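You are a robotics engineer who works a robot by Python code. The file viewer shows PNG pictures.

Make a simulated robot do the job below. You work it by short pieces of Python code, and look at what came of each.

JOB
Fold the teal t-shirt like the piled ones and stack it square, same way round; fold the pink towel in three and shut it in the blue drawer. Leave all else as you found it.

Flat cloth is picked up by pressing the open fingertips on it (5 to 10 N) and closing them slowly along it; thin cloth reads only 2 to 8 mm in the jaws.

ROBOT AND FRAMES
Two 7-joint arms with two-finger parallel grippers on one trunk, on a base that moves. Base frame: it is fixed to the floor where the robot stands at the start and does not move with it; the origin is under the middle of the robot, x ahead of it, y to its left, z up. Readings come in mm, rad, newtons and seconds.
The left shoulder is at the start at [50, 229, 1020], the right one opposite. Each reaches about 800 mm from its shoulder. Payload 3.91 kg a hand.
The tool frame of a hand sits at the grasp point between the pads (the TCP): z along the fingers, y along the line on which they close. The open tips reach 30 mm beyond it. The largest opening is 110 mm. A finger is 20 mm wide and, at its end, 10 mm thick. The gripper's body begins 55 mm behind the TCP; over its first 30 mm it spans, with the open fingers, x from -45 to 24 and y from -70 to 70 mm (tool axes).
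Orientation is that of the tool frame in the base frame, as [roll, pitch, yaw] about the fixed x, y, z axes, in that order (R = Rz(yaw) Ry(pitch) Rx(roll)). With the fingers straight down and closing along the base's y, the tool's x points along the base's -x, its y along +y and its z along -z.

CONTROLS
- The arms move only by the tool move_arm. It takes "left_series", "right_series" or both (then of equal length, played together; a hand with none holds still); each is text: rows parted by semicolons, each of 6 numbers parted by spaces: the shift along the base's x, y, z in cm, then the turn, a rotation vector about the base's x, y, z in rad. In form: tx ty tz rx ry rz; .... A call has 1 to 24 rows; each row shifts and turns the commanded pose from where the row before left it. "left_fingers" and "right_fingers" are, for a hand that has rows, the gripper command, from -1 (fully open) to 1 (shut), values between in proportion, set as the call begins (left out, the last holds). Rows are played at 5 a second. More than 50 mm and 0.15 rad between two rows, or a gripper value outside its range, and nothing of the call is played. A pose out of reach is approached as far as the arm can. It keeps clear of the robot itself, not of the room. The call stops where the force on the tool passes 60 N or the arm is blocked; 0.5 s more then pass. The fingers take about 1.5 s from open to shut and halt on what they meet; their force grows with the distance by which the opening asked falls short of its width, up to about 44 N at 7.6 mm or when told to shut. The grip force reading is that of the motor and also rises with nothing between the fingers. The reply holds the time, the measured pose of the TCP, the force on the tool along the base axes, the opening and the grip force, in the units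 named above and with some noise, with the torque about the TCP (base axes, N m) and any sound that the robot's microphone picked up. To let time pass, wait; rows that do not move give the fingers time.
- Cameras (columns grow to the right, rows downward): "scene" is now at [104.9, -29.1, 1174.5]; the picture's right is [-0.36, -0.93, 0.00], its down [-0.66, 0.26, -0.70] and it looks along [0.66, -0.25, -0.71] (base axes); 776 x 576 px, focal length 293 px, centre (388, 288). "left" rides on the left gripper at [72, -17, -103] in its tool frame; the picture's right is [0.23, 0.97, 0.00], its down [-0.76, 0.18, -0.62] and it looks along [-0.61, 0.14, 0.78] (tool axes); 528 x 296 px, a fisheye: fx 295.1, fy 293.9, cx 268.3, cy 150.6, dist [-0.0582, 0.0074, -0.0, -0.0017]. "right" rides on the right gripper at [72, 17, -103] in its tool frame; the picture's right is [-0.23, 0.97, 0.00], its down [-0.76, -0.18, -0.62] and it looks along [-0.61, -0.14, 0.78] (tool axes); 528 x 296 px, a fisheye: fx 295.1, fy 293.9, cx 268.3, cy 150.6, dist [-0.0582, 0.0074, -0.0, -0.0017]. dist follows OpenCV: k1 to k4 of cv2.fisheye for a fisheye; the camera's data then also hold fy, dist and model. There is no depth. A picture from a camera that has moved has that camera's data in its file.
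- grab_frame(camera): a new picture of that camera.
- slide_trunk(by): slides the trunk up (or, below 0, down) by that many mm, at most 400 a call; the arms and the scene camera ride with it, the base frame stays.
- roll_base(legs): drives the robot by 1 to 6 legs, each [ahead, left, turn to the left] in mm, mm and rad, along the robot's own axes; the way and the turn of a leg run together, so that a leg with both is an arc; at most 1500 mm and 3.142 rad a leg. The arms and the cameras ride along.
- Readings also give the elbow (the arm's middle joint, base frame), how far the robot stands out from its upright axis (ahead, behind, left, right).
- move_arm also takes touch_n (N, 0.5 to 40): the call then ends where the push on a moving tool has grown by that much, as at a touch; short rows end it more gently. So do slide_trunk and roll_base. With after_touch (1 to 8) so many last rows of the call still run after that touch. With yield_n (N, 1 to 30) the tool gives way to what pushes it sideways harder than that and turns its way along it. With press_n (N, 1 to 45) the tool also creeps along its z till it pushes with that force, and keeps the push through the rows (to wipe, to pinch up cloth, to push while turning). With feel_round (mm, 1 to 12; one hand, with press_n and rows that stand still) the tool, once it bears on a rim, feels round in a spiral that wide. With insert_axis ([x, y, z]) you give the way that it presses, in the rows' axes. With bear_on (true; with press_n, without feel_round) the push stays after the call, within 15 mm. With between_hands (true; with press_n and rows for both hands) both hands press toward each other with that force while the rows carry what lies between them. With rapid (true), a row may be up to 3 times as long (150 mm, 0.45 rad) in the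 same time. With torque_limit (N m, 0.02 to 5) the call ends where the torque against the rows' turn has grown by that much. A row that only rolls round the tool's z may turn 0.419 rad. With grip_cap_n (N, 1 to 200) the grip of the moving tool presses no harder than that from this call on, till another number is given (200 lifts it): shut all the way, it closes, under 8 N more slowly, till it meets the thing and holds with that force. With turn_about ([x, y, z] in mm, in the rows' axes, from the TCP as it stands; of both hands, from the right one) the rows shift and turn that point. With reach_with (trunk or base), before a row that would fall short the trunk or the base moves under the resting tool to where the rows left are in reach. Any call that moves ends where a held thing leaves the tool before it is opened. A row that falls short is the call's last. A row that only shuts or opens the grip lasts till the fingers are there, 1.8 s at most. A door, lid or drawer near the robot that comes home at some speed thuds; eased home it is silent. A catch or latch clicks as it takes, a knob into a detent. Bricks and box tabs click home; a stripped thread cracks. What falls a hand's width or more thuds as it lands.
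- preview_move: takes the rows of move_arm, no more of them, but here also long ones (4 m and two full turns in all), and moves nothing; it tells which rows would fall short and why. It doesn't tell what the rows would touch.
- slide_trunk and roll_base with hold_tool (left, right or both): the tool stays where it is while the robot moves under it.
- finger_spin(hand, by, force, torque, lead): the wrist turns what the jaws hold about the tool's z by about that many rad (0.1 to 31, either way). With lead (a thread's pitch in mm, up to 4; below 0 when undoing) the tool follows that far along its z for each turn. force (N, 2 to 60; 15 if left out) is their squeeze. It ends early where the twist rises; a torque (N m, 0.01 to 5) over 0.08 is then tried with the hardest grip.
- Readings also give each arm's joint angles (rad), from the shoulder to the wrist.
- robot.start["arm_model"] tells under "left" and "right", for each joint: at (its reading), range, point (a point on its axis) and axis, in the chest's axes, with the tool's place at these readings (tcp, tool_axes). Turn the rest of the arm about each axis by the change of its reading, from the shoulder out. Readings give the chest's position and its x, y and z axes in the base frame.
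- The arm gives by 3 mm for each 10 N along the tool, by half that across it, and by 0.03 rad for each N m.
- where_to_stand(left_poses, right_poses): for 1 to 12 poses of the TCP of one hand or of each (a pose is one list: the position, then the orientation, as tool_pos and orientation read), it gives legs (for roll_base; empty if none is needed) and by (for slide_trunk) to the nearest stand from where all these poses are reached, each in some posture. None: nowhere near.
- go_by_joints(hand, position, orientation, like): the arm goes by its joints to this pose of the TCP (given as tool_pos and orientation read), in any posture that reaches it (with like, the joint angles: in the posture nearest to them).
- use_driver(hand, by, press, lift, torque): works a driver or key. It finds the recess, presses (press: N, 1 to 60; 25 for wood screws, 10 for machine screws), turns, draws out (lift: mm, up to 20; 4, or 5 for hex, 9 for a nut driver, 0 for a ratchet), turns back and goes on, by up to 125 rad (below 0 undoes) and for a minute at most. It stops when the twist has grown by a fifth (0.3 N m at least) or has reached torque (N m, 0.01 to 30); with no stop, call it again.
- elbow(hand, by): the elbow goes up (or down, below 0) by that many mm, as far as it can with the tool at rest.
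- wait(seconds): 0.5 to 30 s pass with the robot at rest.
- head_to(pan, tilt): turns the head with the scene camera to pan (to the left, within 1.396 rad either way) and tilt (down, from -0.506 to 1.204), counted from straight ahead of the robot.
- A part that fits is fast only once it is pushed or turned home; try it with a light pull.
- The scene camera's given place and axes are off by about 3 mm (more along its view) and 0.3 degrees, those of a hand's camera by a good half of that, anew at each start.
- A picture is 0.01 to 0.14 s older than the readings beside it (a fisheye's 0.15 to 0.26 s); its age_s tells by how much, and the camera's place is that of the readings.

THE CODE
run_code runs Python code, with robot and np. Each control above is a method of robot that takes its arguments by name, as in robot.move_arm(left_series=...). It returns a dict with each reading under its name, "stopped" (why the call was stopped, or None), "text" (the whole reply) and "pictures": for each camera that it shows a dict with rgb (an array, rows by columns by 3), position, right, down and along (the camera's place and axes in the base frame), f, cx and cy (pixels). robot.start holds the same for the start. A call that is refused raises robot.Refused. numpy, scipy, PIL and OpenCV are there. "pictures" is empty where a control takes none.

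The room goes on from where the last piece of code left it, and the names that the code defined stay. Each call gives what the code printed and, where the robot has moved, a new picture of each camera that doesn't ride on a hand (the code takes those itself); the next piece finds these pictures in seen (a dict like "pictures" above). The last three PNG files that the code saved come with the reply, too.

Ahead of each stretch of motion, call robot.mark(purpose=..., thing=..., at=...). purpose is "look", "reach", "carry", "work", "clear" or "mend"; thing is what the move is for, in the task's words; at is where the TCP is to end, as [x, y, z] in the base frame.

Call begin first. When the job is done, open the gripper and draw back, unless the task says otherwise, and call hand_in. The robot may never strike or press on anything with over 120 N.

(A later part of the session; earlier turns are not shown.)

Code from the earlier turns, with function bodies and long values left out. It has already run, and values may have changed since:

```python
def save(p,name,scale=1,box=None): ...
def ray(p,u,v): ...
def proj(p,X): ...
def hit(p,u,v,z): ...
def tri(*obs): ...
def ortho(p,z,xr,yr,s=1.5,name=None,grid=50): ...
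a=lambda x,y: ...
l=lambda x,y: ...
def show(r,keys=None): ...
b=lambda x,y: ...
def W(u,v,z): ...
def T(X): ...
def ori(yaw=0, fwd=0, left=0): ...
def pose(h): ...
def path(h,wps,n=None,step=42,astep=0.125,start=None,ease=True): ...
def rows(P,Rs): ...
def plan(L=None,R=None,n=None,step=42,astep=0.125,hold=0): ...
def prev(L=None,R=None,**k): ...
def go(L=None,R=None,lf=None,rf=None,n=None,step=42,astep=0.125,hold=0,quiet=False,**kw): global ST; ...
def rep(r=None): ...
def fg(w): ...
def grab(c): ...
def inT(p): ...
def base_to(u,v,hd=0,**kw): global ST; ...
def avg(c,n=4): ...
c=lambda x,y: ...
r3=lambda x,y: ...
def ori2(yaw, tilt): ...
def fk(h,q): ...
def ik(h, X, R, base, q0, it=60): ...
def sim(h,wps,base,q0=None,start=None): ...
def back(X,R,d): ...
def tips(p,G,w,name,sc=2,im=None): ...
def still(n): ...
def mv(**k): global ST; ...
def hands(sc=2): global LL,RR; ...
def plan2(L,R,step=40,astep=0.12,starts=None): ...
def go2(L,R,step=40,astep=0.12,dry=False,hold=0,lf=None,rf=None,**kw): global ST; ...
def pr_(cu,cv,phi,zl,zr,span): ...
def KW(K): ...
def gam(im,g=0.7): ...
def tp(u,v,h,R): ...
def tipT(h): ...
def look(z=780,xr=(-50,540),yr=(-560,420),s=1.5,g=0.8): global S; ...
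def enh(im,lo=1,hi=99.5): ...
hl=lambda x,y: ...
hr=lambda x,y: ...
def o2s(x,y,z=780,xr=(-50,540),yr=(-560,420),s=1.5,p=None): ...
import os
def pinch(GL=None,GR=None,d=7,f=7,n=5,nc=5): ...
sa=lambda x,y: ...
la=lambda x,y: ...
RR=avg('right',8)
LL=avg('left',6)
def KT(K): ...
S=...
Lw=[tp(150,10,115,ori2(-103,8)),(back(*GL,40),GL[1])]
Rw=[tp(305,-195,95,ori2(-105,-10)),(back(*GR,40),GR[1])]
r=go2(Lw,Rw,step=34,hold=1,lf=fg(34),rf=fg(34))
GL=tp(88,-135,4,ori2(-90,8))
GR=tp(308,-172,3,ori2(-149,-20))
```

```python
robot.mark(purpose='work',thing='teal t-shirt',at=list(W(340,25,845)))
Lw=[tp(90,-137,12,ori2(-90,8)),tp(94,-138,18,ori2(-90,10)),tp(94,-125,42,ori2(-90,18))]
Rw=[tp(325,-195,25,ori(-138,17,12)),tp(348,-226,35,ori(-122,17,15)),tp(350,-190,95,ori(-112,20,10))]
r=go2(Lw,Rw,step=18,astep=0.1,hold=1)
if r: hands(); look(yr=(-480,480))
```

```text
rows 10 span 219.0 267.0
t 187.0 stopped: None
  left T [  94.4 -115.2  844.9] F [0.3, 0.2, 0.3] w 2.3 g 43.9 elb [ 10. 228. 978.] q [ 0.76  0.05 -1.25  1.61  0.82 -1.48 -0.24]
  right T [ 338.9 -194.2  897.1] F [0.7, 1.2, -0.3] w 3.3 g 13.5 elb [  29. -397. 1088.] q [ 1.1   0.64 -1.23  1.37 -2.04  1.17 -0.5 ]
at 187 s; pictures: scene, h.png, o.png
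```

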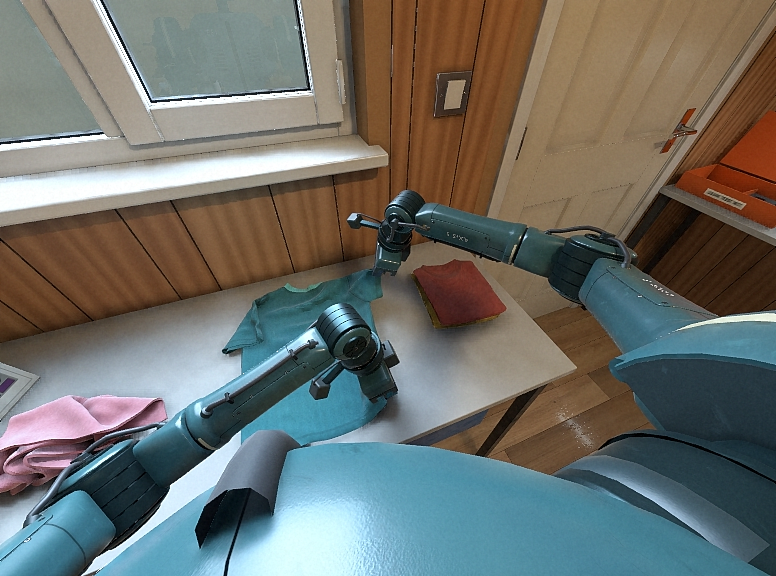

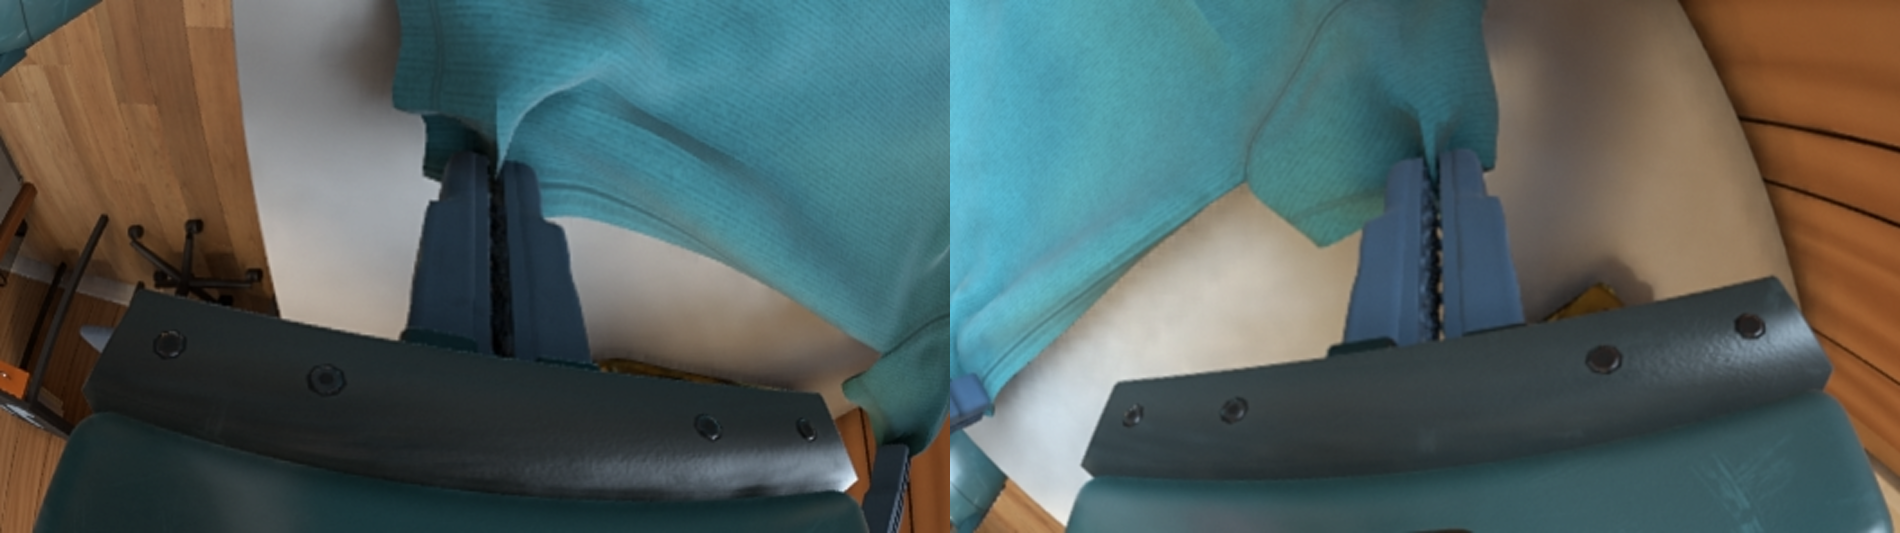

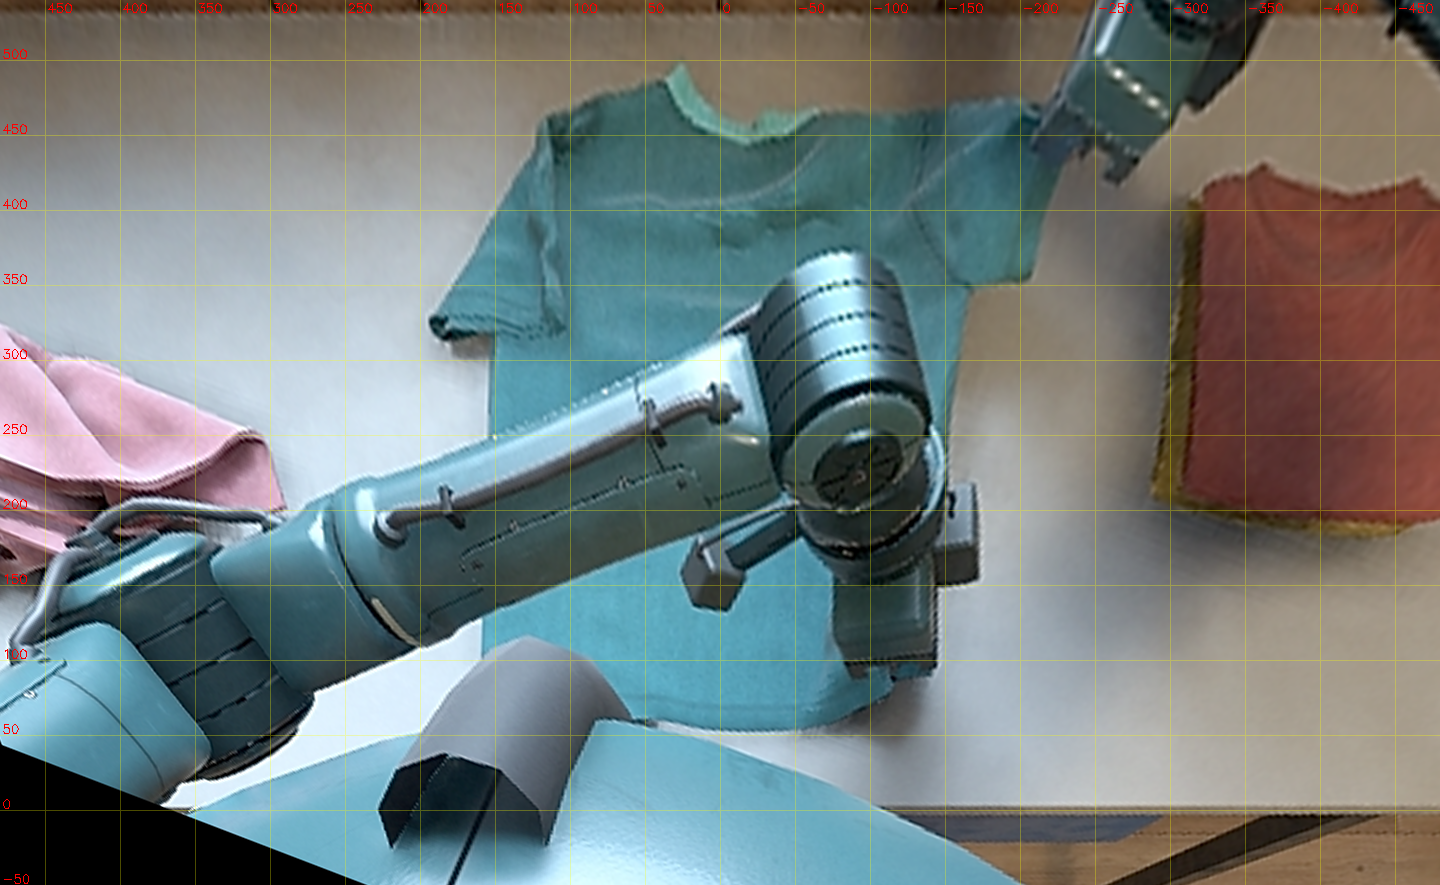

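```python
Lw=[tp(94,-95,62,ori2(-90,26)),tp(94,-58,60,ori2(-90,36)),tp(94,-22,28,ori2(-90,46))]
Rw=[tp(350,-125,135,ori(-104,24,4)),tp(350,-45,122,ori(-96,28,-3)),tp(350,20,45,ori(-90,32,-10))]
r=go2(Lw,Rw,step=20,astep=0.1,hold=2)
if r: hands(); look(yr=(-480,480))
```

```text
rows 16 span 243.0 262.0
t 191.3 stopped: None
  left T [ 93.6  -1.5 827.3] F [0.4, 0.4, 0.5] w 2.3 g 44.6 elb [-80. 381. 960.] q [ 0.45  0.56 -1.01  1.86  1.17 -0.96 -0.72]
  right T [335.8  24.8 847.7] F [0.6, 1.0, -0.2] w 3.3 g 13.6 elb [  76. -189. 1079.] q [ 1.17 -0.06 -1.59  0.95 -2.5   1.27 -0.36]
at 193 s; pictures: scene, h.png, o.png
```

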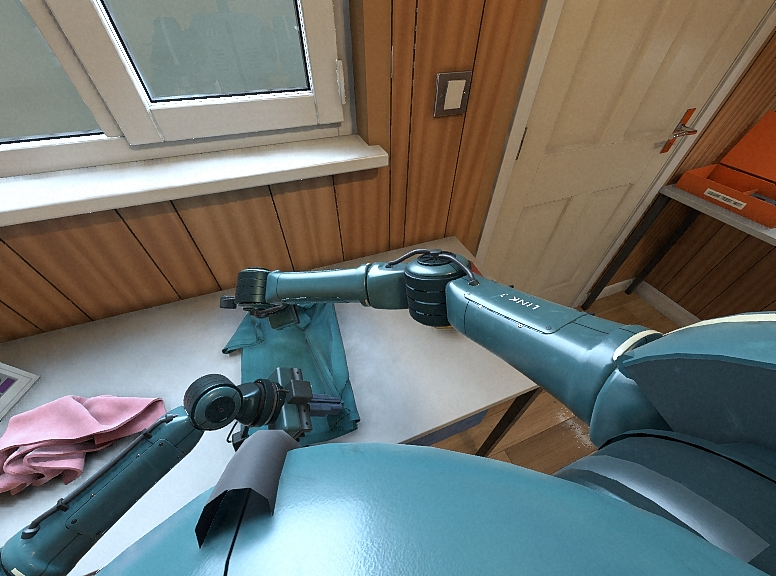

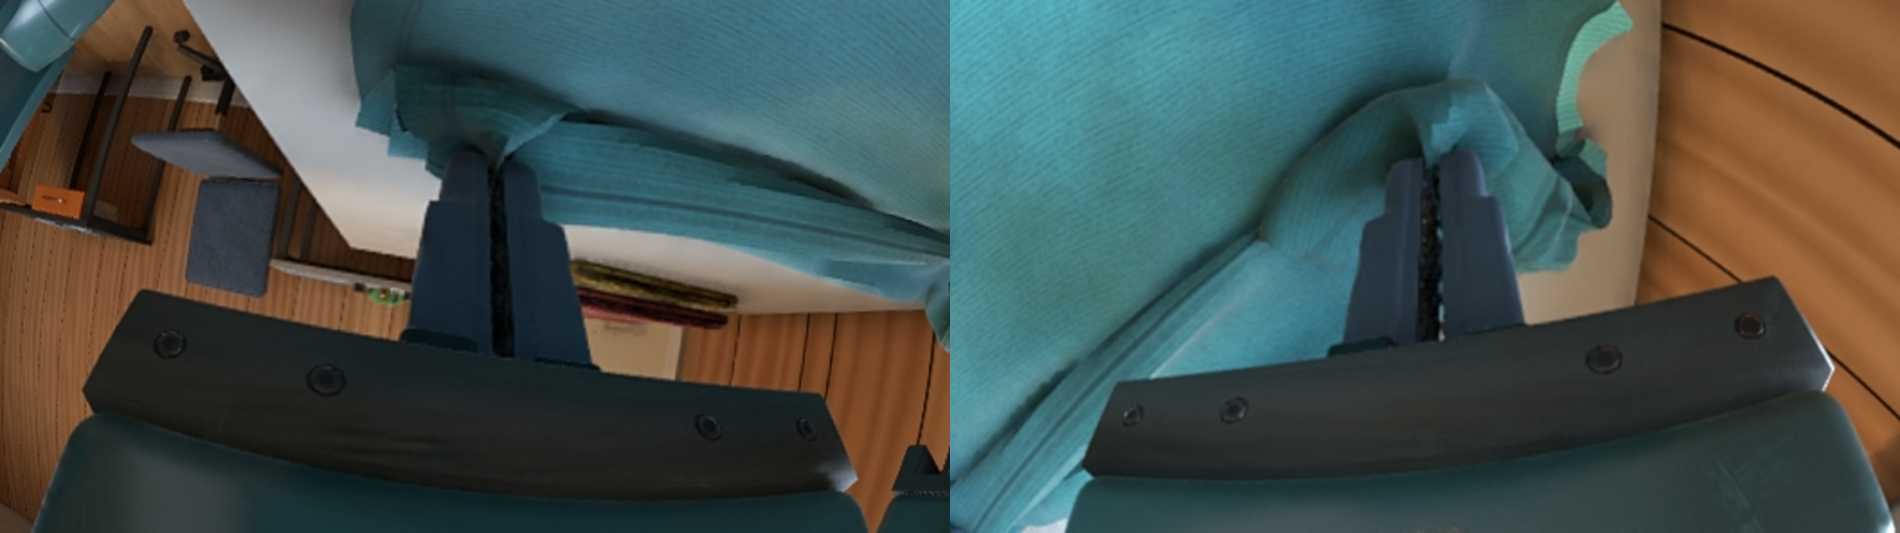

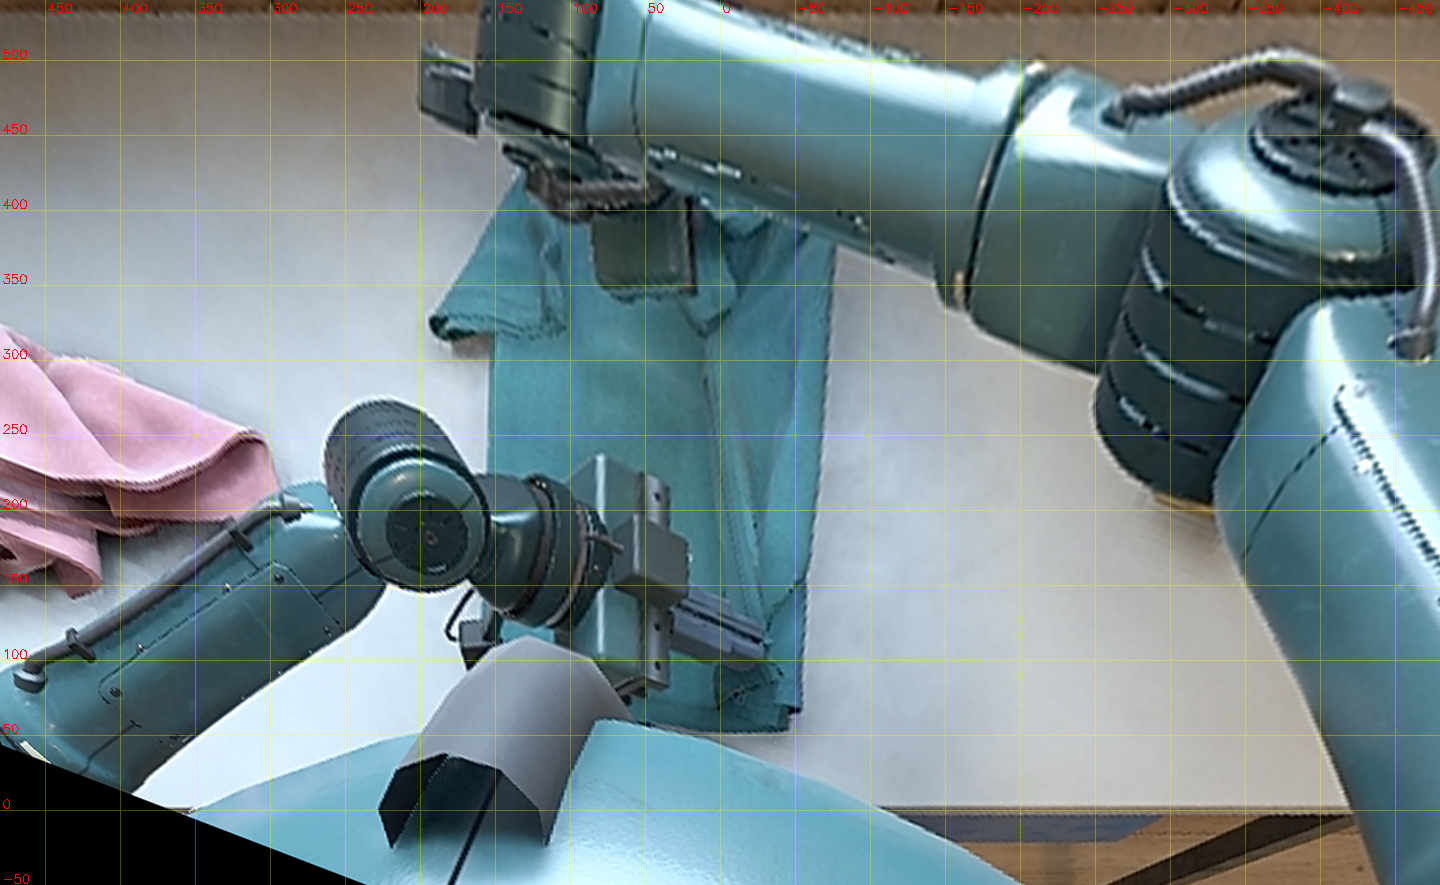

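```python
robot.mark(purpose='mend',thing='teal t-shirt',at=list(W(92,-155,818)))
Lw=[tp(94,-65,55,ori2(-90,34)),tp(94,-122,42,ori2(-90,20)),tp(91,-152,12,ori2(-90,8))]
Rw=[tp(350,-50,105,ori(-96,28,-3)),tp(350,-150,105,ori(-104,24,6)),tp(348,-212,65,ori(-114,20,14))]
r=go2(Lw,Rw,step=24,astep=0.12)
if r:
    mv(left_series=still(2),left_fingers=fg(28))
    go([tp(88,-150,42,ori2(-80,6)),tp(76,-142,50,ori2(-4,8))],None,step=25,hold=1)
    hands(); look(yr=(-480,480))
```

```text
rows 12 span 244.0 262.0
t 195.8 stopped: None
  left T [  90.6 -147.9  819.4] F [0.2, 0.4, 0.3] w 2.3 g 44.2 elb [ 13. 169. 989.] q [ 0.79 -0.14 -1.34  1.36  0.77 -1.54 -0.22]
  right T [ 337.3 -219.4  870.1] F [0.8, 1.2, 0.2] w 3.3 g 13.8 elb [  14. -412. 1081.] q [ 1.05  0.7  -1.23  1.32 -1.94  1.04 -0.57]
t 197.0 stopped: None
  left T [  90.8 -148.3  819.6] F [0.1, 0.3, 0.4] w 28.4 g 0.0 elb [ 13. 167. 990.] q [ 0.79 -0.14 -1.33  1.35  0.78 -1.55 -0.22]
  right T [ 337.3 -219.2  870.4] F [1.0, 1.1, 0.2] w 3.3 g 14.2 elb [  13. -412. 1082.] q [ 1.05  0.7  -1.23  1.33 -1.94  1.04 -0.57]
t 200.4 stopped: None
  left T [  72.4 -142.2  858.2] F [0.2, 0.3, 0.5] w 28.4 g 0.0 elb [ -9. 146. 976.] q [ 0.71 -0.22 -1.28  1.49  0.5  -1.83  1.32]
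  right T [ 337.2 -219.2  870.3] F [1.1, 1.0, 0.2] w 3.3 g 13.5 elb [  14. -412. 1081.] q [ 1.05  0.7  -1.23  1.33 -1.94  1.04 -0.57]
at 200 s; pictures: scene, h.png, o.png
```

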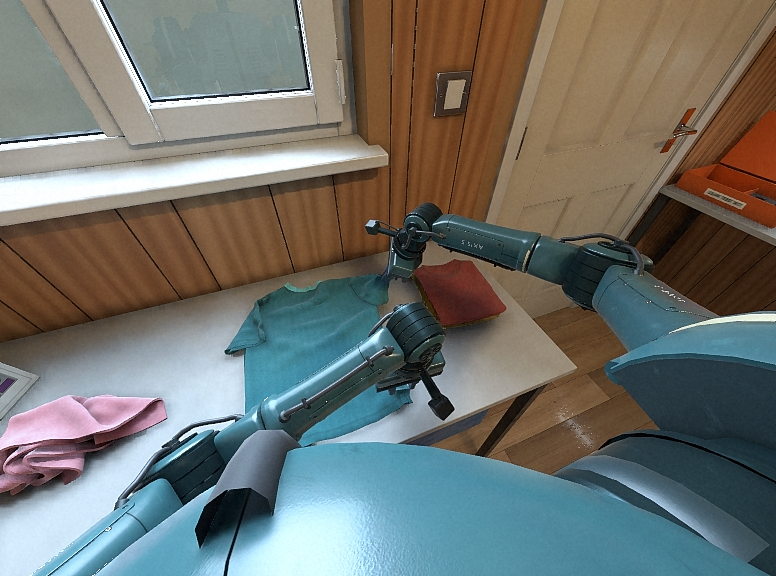

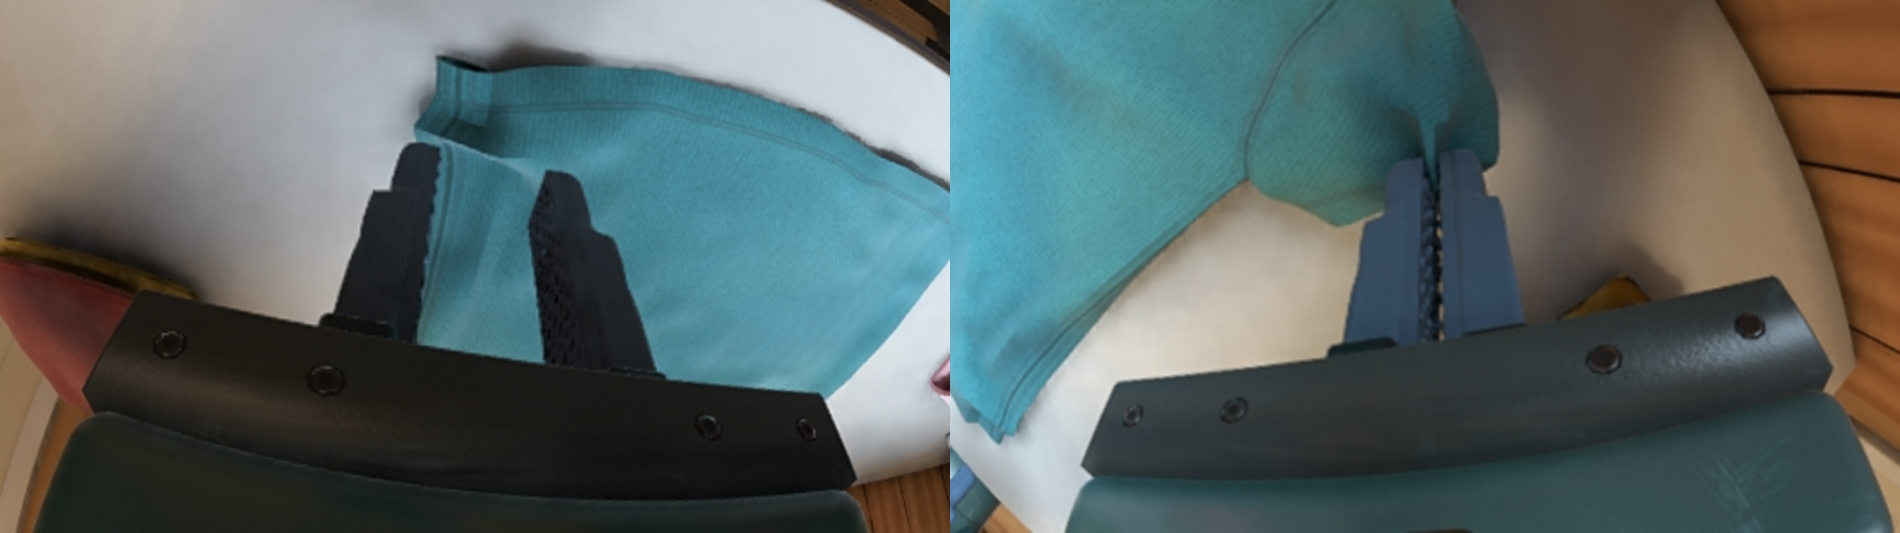

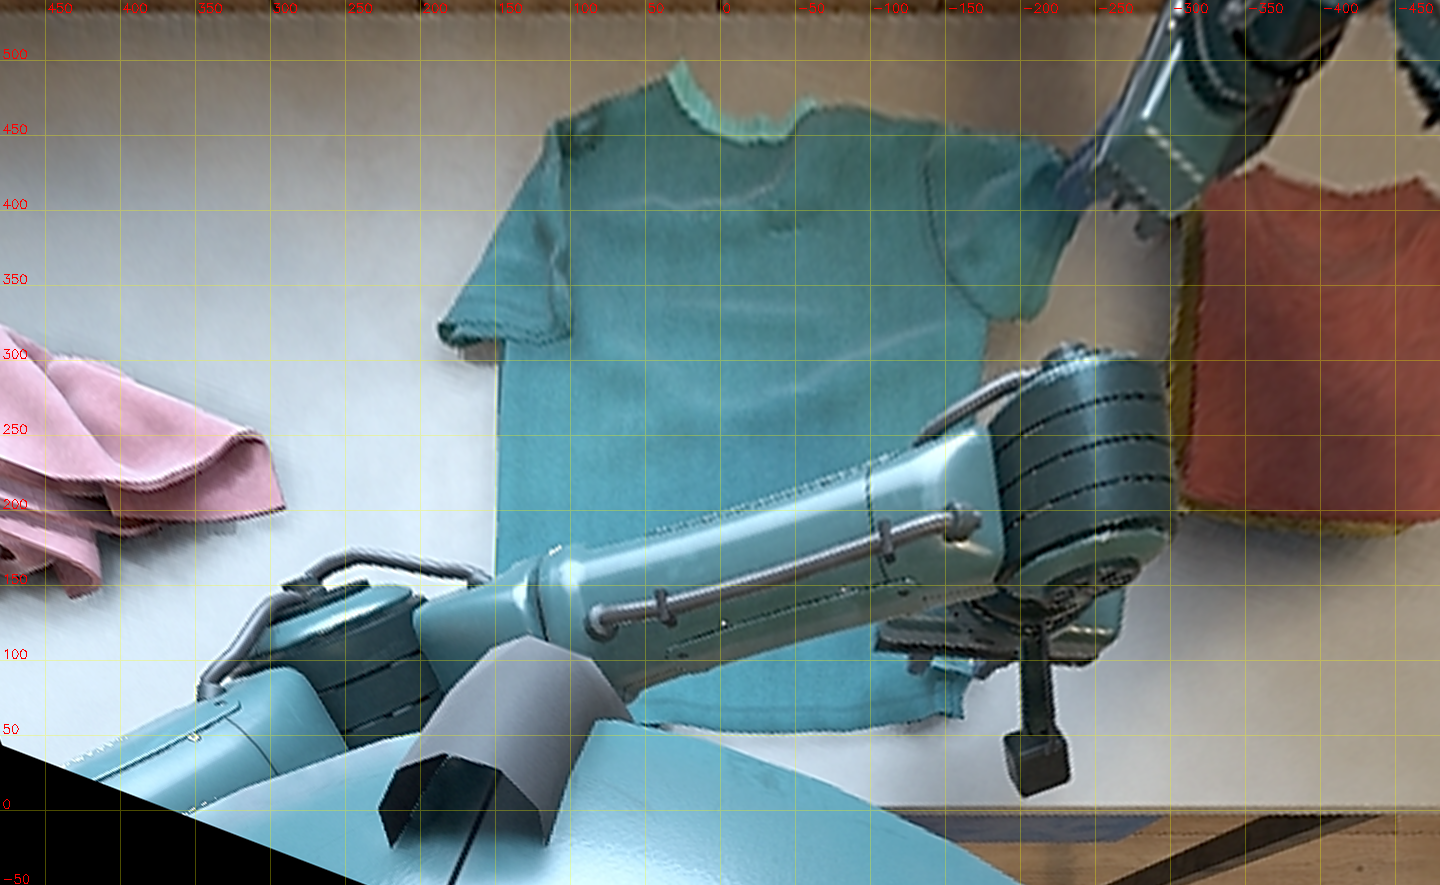

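```python
YR=(-480,480)
print(tri((inT(LL),*hl(437,55)),(inT(S),*o2s(962,718,yr=YR))), hit(inT(LL),*hl(437,55),785).round(), hit(inT(LL),*hl(415,130),790).round(), hit(inT(LL),*hl(420,300),785).round())
GL=tp(76,-140,3,ori2(-4,8)); tips(LL,GL,28,'l.png',2.5);
```

```text
(array([  63.9, -163.2,  770.6]), [1.0, 1.0]) [  57. -162.  785.] [  85. -166.  790.] [ 183. -158.  785.]
at 200 s; pictures: l.png
```

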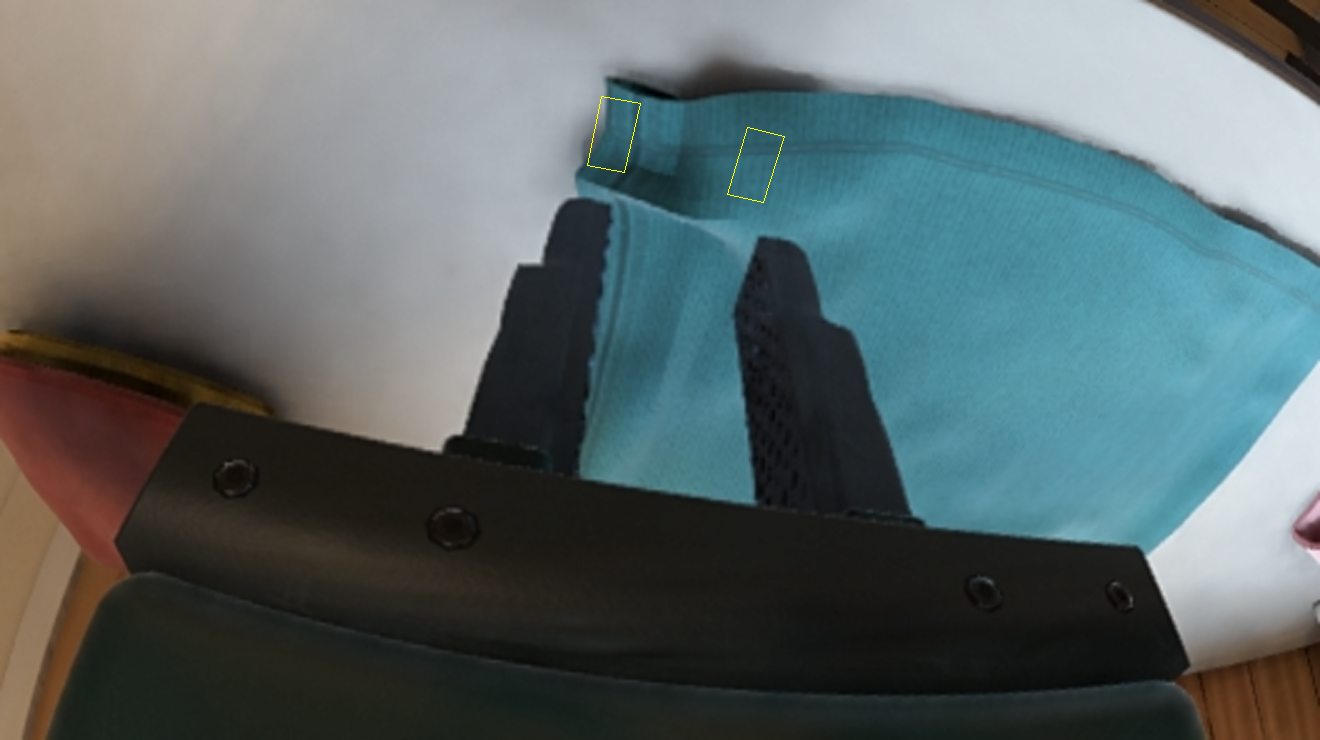

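```python
GL=tp(74,-144,4,ori2(-4,8))
go([(back(*GL,24),GL[1])],None,step=26,quiet=True); pinch(GL,None,d=6)
robot.mark(purpose='work',thing='teal t-shirt',at=list(W(338,-35,845)))
Lw=[tp(74,-136,20,ori(-4,8,-8)),tp(74,-115,32,ori(-3,8,-20)),tp(74,-90,33,ori(-2,8,-32)),tp(74,-68,24,ori(0,8,-42))]
Rw=[tp(350,-175,95,ori(-108,20,6)),tp(350,-125,102,ori(-102,24,-8)),tp(350,-80,82,ori(-96,27,-20)),tp(350,-48,48,ori(-92,29,-32))]
r=go2(Lw,Rw,step=16,astep=0.1,hold=2)
if r: hands(); look(yr=YR)
```

```text
t 203.2 stopped: None
  left T [  70.9 -144.3  810.5] F [-0.6, 0.5, 7.1] w 28.4 g 0.0 elb [-21. 150. 964.] q [ 0.65 -0.2  -1.32  1.4   0.45 -1.7   1.29]
  right T [ 337.1 -219.3  870.4] F [0.9, 0.9, 0.0] w 3.3 g 13.4 elb [  14. -412. 1081.] q [ 1.05  0.7  -1.23  1.33 -1.94  1.04 -0.57]
t 209.1 stopped: None
  left T [  71.3 -144.6  810.6] F [-0.1, 0.1, 6.9] w 3.0 g 18.4 elb [-22. 151. 964.] q [ 0.65 -0.2  -1.32  1.4   0.45 -1.7   1.29]
  right T [ 337.1 -219.3  870.6] F [1.0, 1.0, 0.1] w 3.3 g 13.4 elb [  14. -412. 1081.] q [ 1.05  0.7  -1.23  1.33 -1.94  1.04 -0.57]
rows 16 span 268.0 284.0
t 212.5 stopped: None
  left T [ 70.5 -48.  820.1] F [0.1, 0.2, 0.5] w 2.6 g 17.4 elb [-101.  337.  928.] q [ 0.34  0.41 -1.02  1.93  0.74 -1.03  1.04]
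  right T [337.  -34.  846.9] F [-0.2, 0.6, -0.7] w 3.3 g 13.7 elb [  74. -159. 1086.] q [ 1.2  -0.16 -1.72  0.74 -2.5   1.49 -0.4 ]
at 212 s; pictures: scene, h.png, o.png
```

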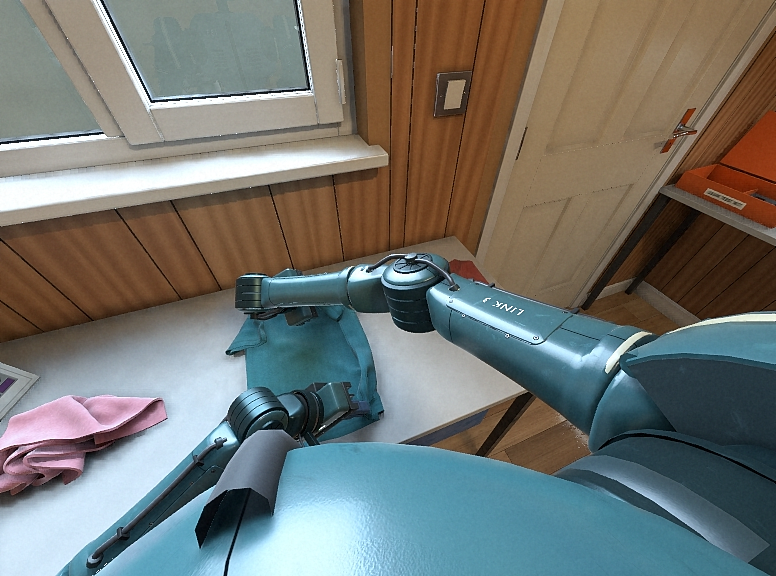

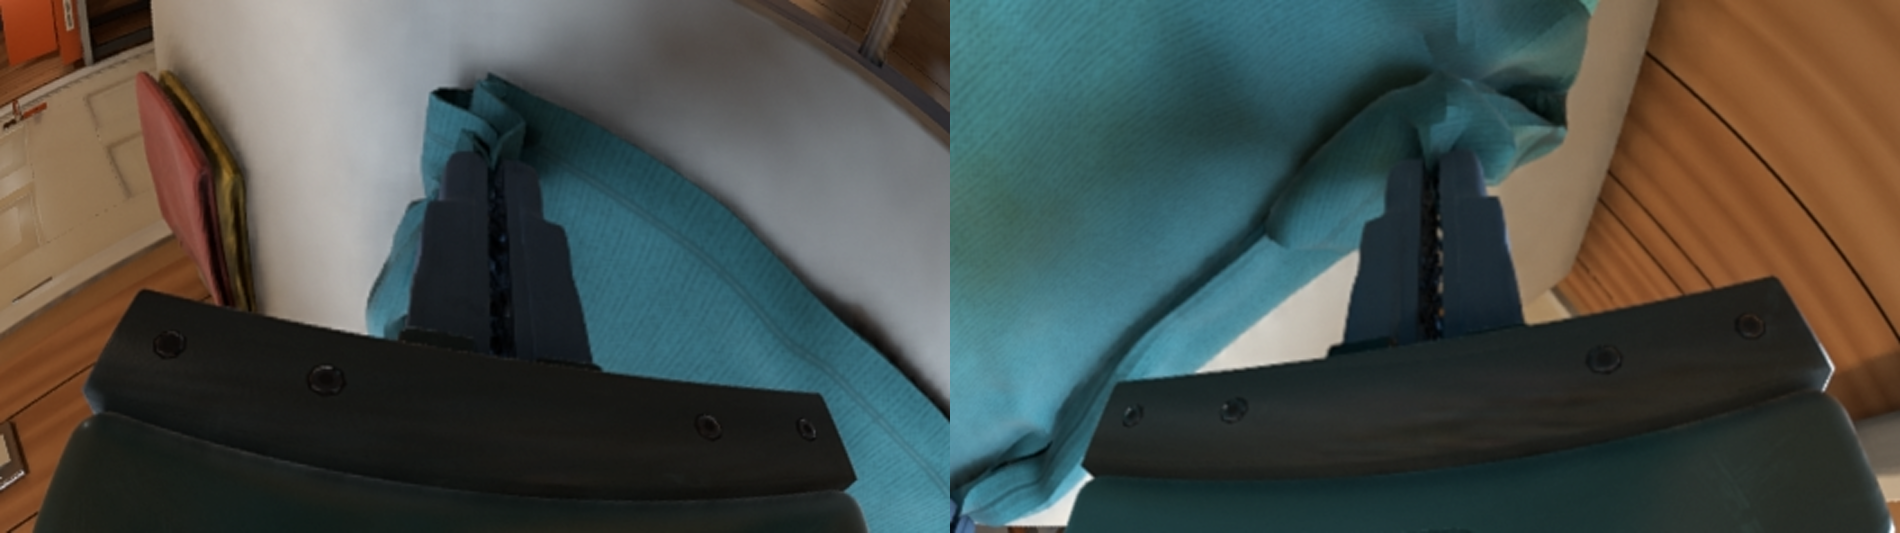

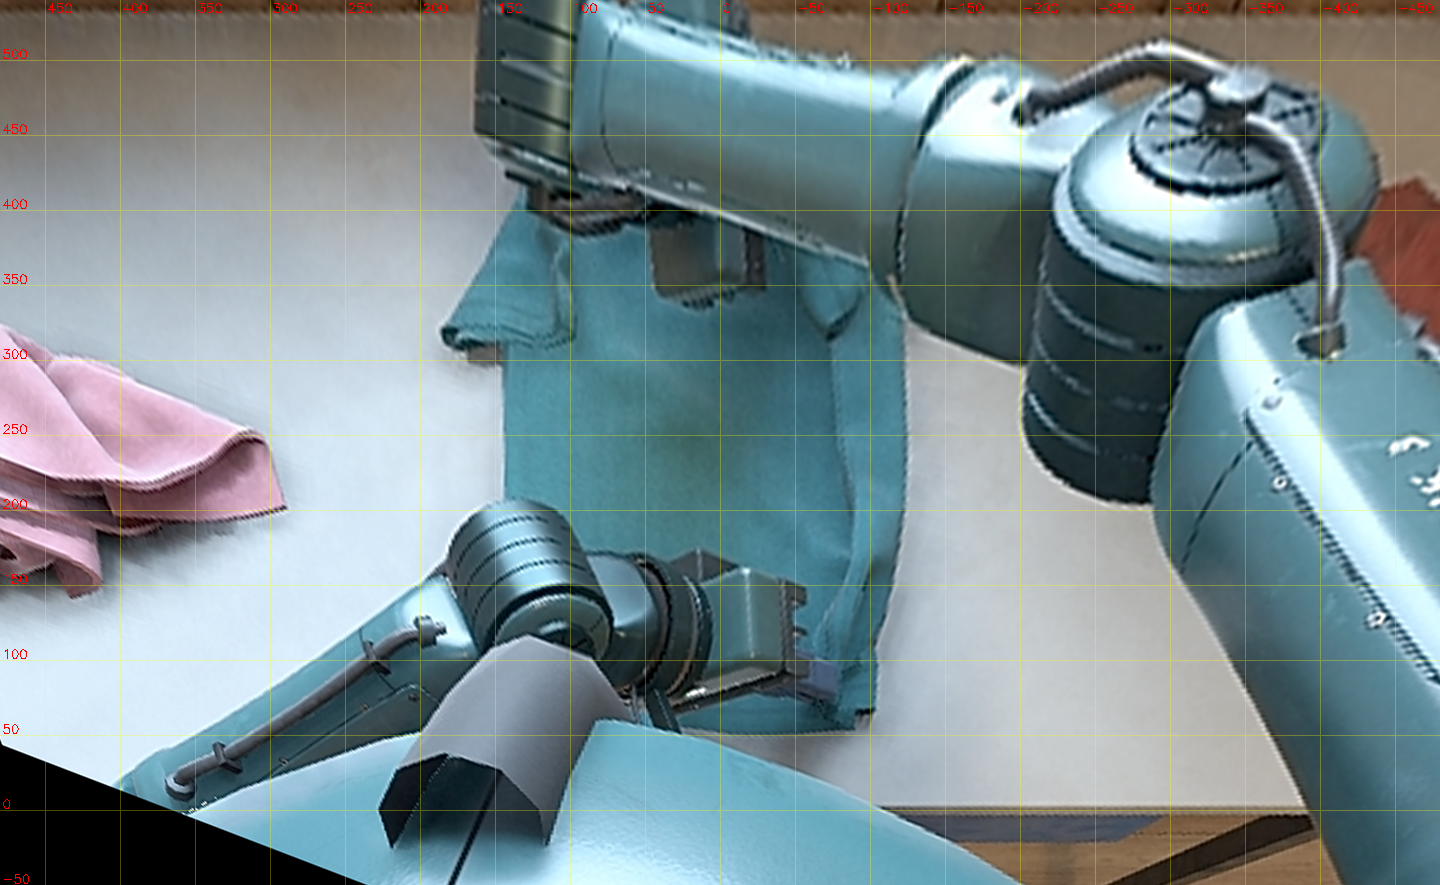

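```python
Lw=[tp(74,-58,26,ori(0,8,-45)),tp(72,-52,22,ori(0,8,-48))]
Rw=[tp(354,-32,50,ori(-92,31,-30)),tp(356,-18,44,ori(-92,33,-28))]
r=go2(Lw,Rw,step=12,astep=0.1,hold=2)
if r: hands(); look(yr=YR)
```

```text
rows 5 span 268.0 275.0
t 213.6 stopped: None
  left T [ 68.7 -30.  821.2] F [0.2, 0.2, 0.7] w 2.6 g 16.9 elb [-114.  365.  937.] q [ 0.3   0.5  -1.    1.94  0.88 -0.88  0.93]
  right T [340.9  -4.2 844.3] F [0.3, 0.8, -0.7] w 3.3 g 13.5 elb [  69. -144. 1084.] q [ 1.18 -0.21 -1.73  0.71 -2.53  1.41 -0.36]
at 214 s; pictures: scene, h.png, o.png
```

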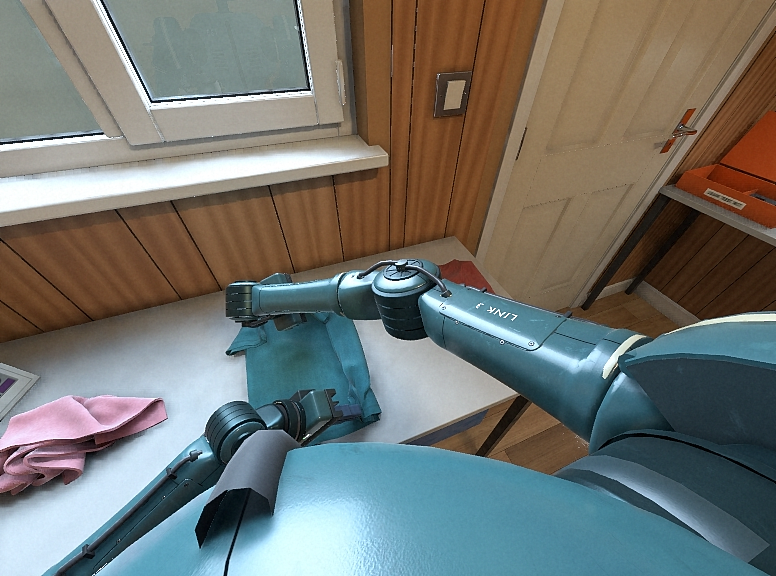

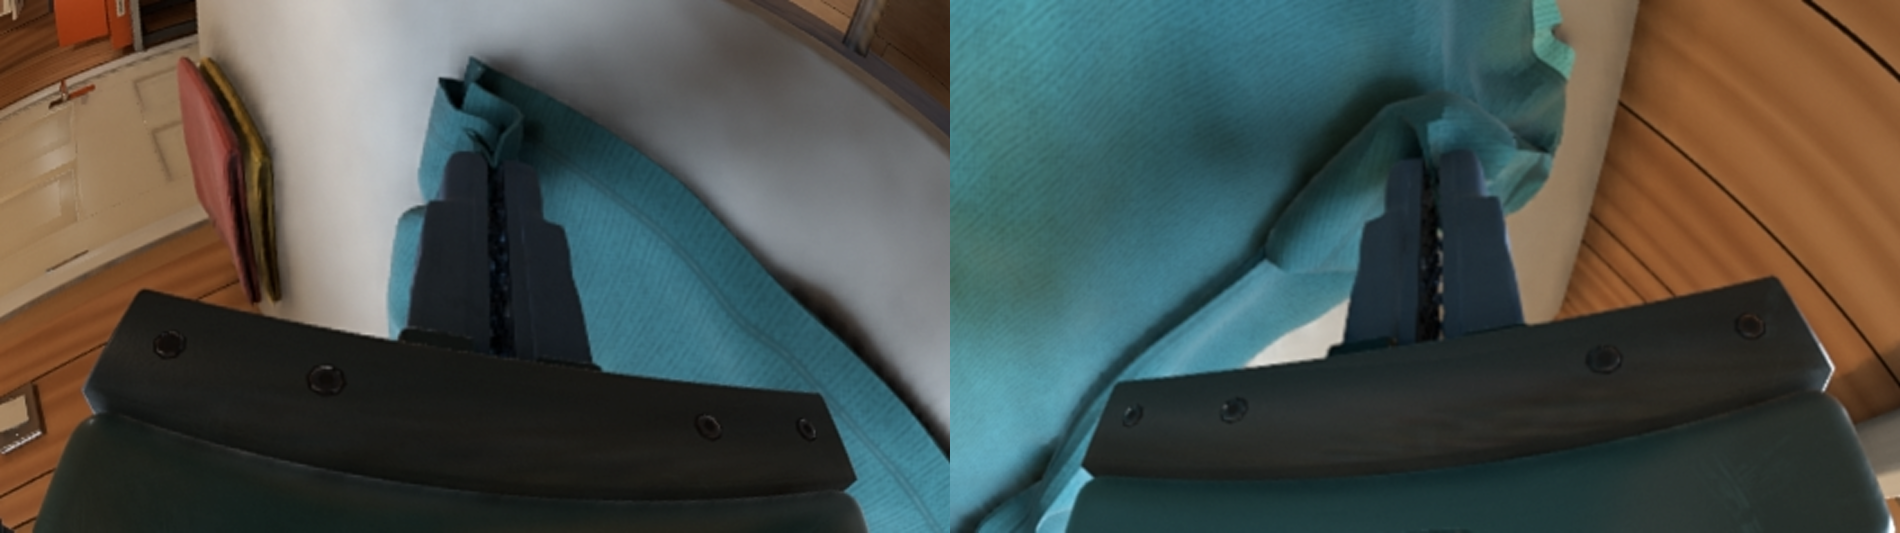

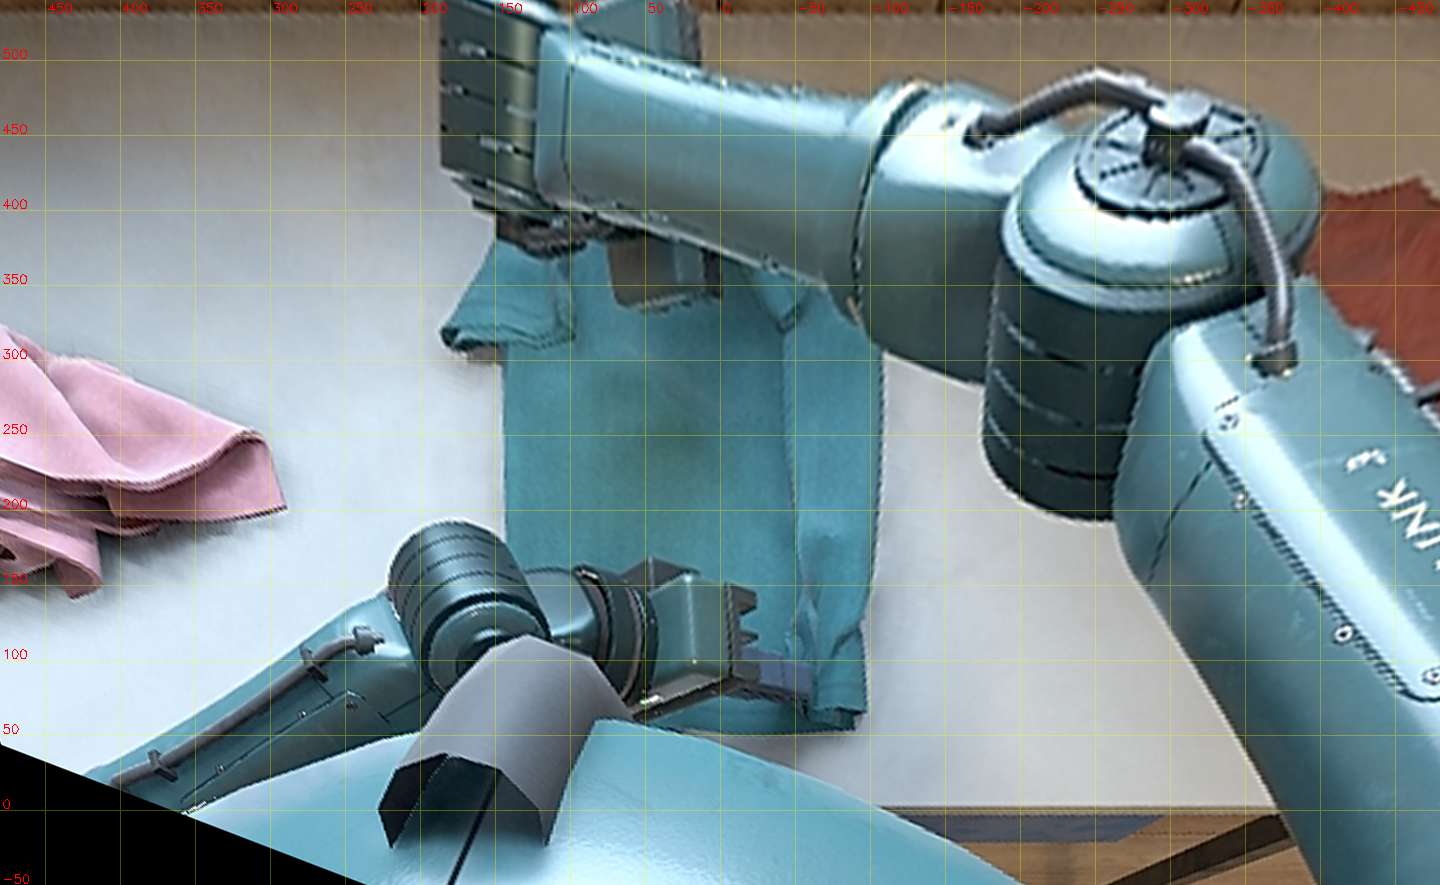

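```python
robot.mark(purpose='clear',thing='teal t-shirt',at=list(W(300,190,920)))
mv(left_series=still(2),right_series=still(2),left_fingers=fg(22),right_fingers=fg(34))
Lw=[tp(70,-25,55,ori(0,8,-44)),tp(130,90,125,ori(-20,10,-25)),tp(270,205,130,ori(-55,12,-12))]
Rw=[tp(352,5,75,ori(-92,33,-24)),tp(290,-60,150,ori(-80,24,-4)),tp(150,-150,150,ori(-60,12,12))]
r=go2(Lw,Rw,step=30,hold=1)
if r: hands(); look(yr=YR); save(enh(S['rgb'][265:460,200:420].copy()),'a.png',5.5)
```

```text
t 214.9 stopped: None
  left T [ 68.5 -30.  821.2] F [0.1, 0.3, 0.7] w 21.8 g 0.0 elb [-114.  365.  937.] q [ 0.3   0.5  -1.    1.94  0.87 -0.88  0.93]
  right T [340.8  -4.  844.3] F [0.3, 0.8, -0.7] w 34.3 g 0.0 elb [  69. -144. 1084.] q [ 1.18 -0.21 -1.73  0.71 -2.53  1.41 -0.36]
rows 14 span 222.0 387.0
t 218.2 stopped: None
  left T [263.8 210.6 936.5] F [0.2, 0.3, 0.5] w 21.8 g 0.1 elb [  -9.  433. 1074.] q [ 0.96  0.76 -0.96  1.66  1.17 -1.46 -0.23]
  right T [ 143.8 -156.2  956.5] F [0.7, 0.3, 0.1] w 34.3 g 0.1 elb [ -21. -470. 1138.] q [ 1.23  0.95 -1.4   2.17 -1.92  1.31 -0.88]
at 218 s; pictures: scene, h.png, o.png, a.png
```

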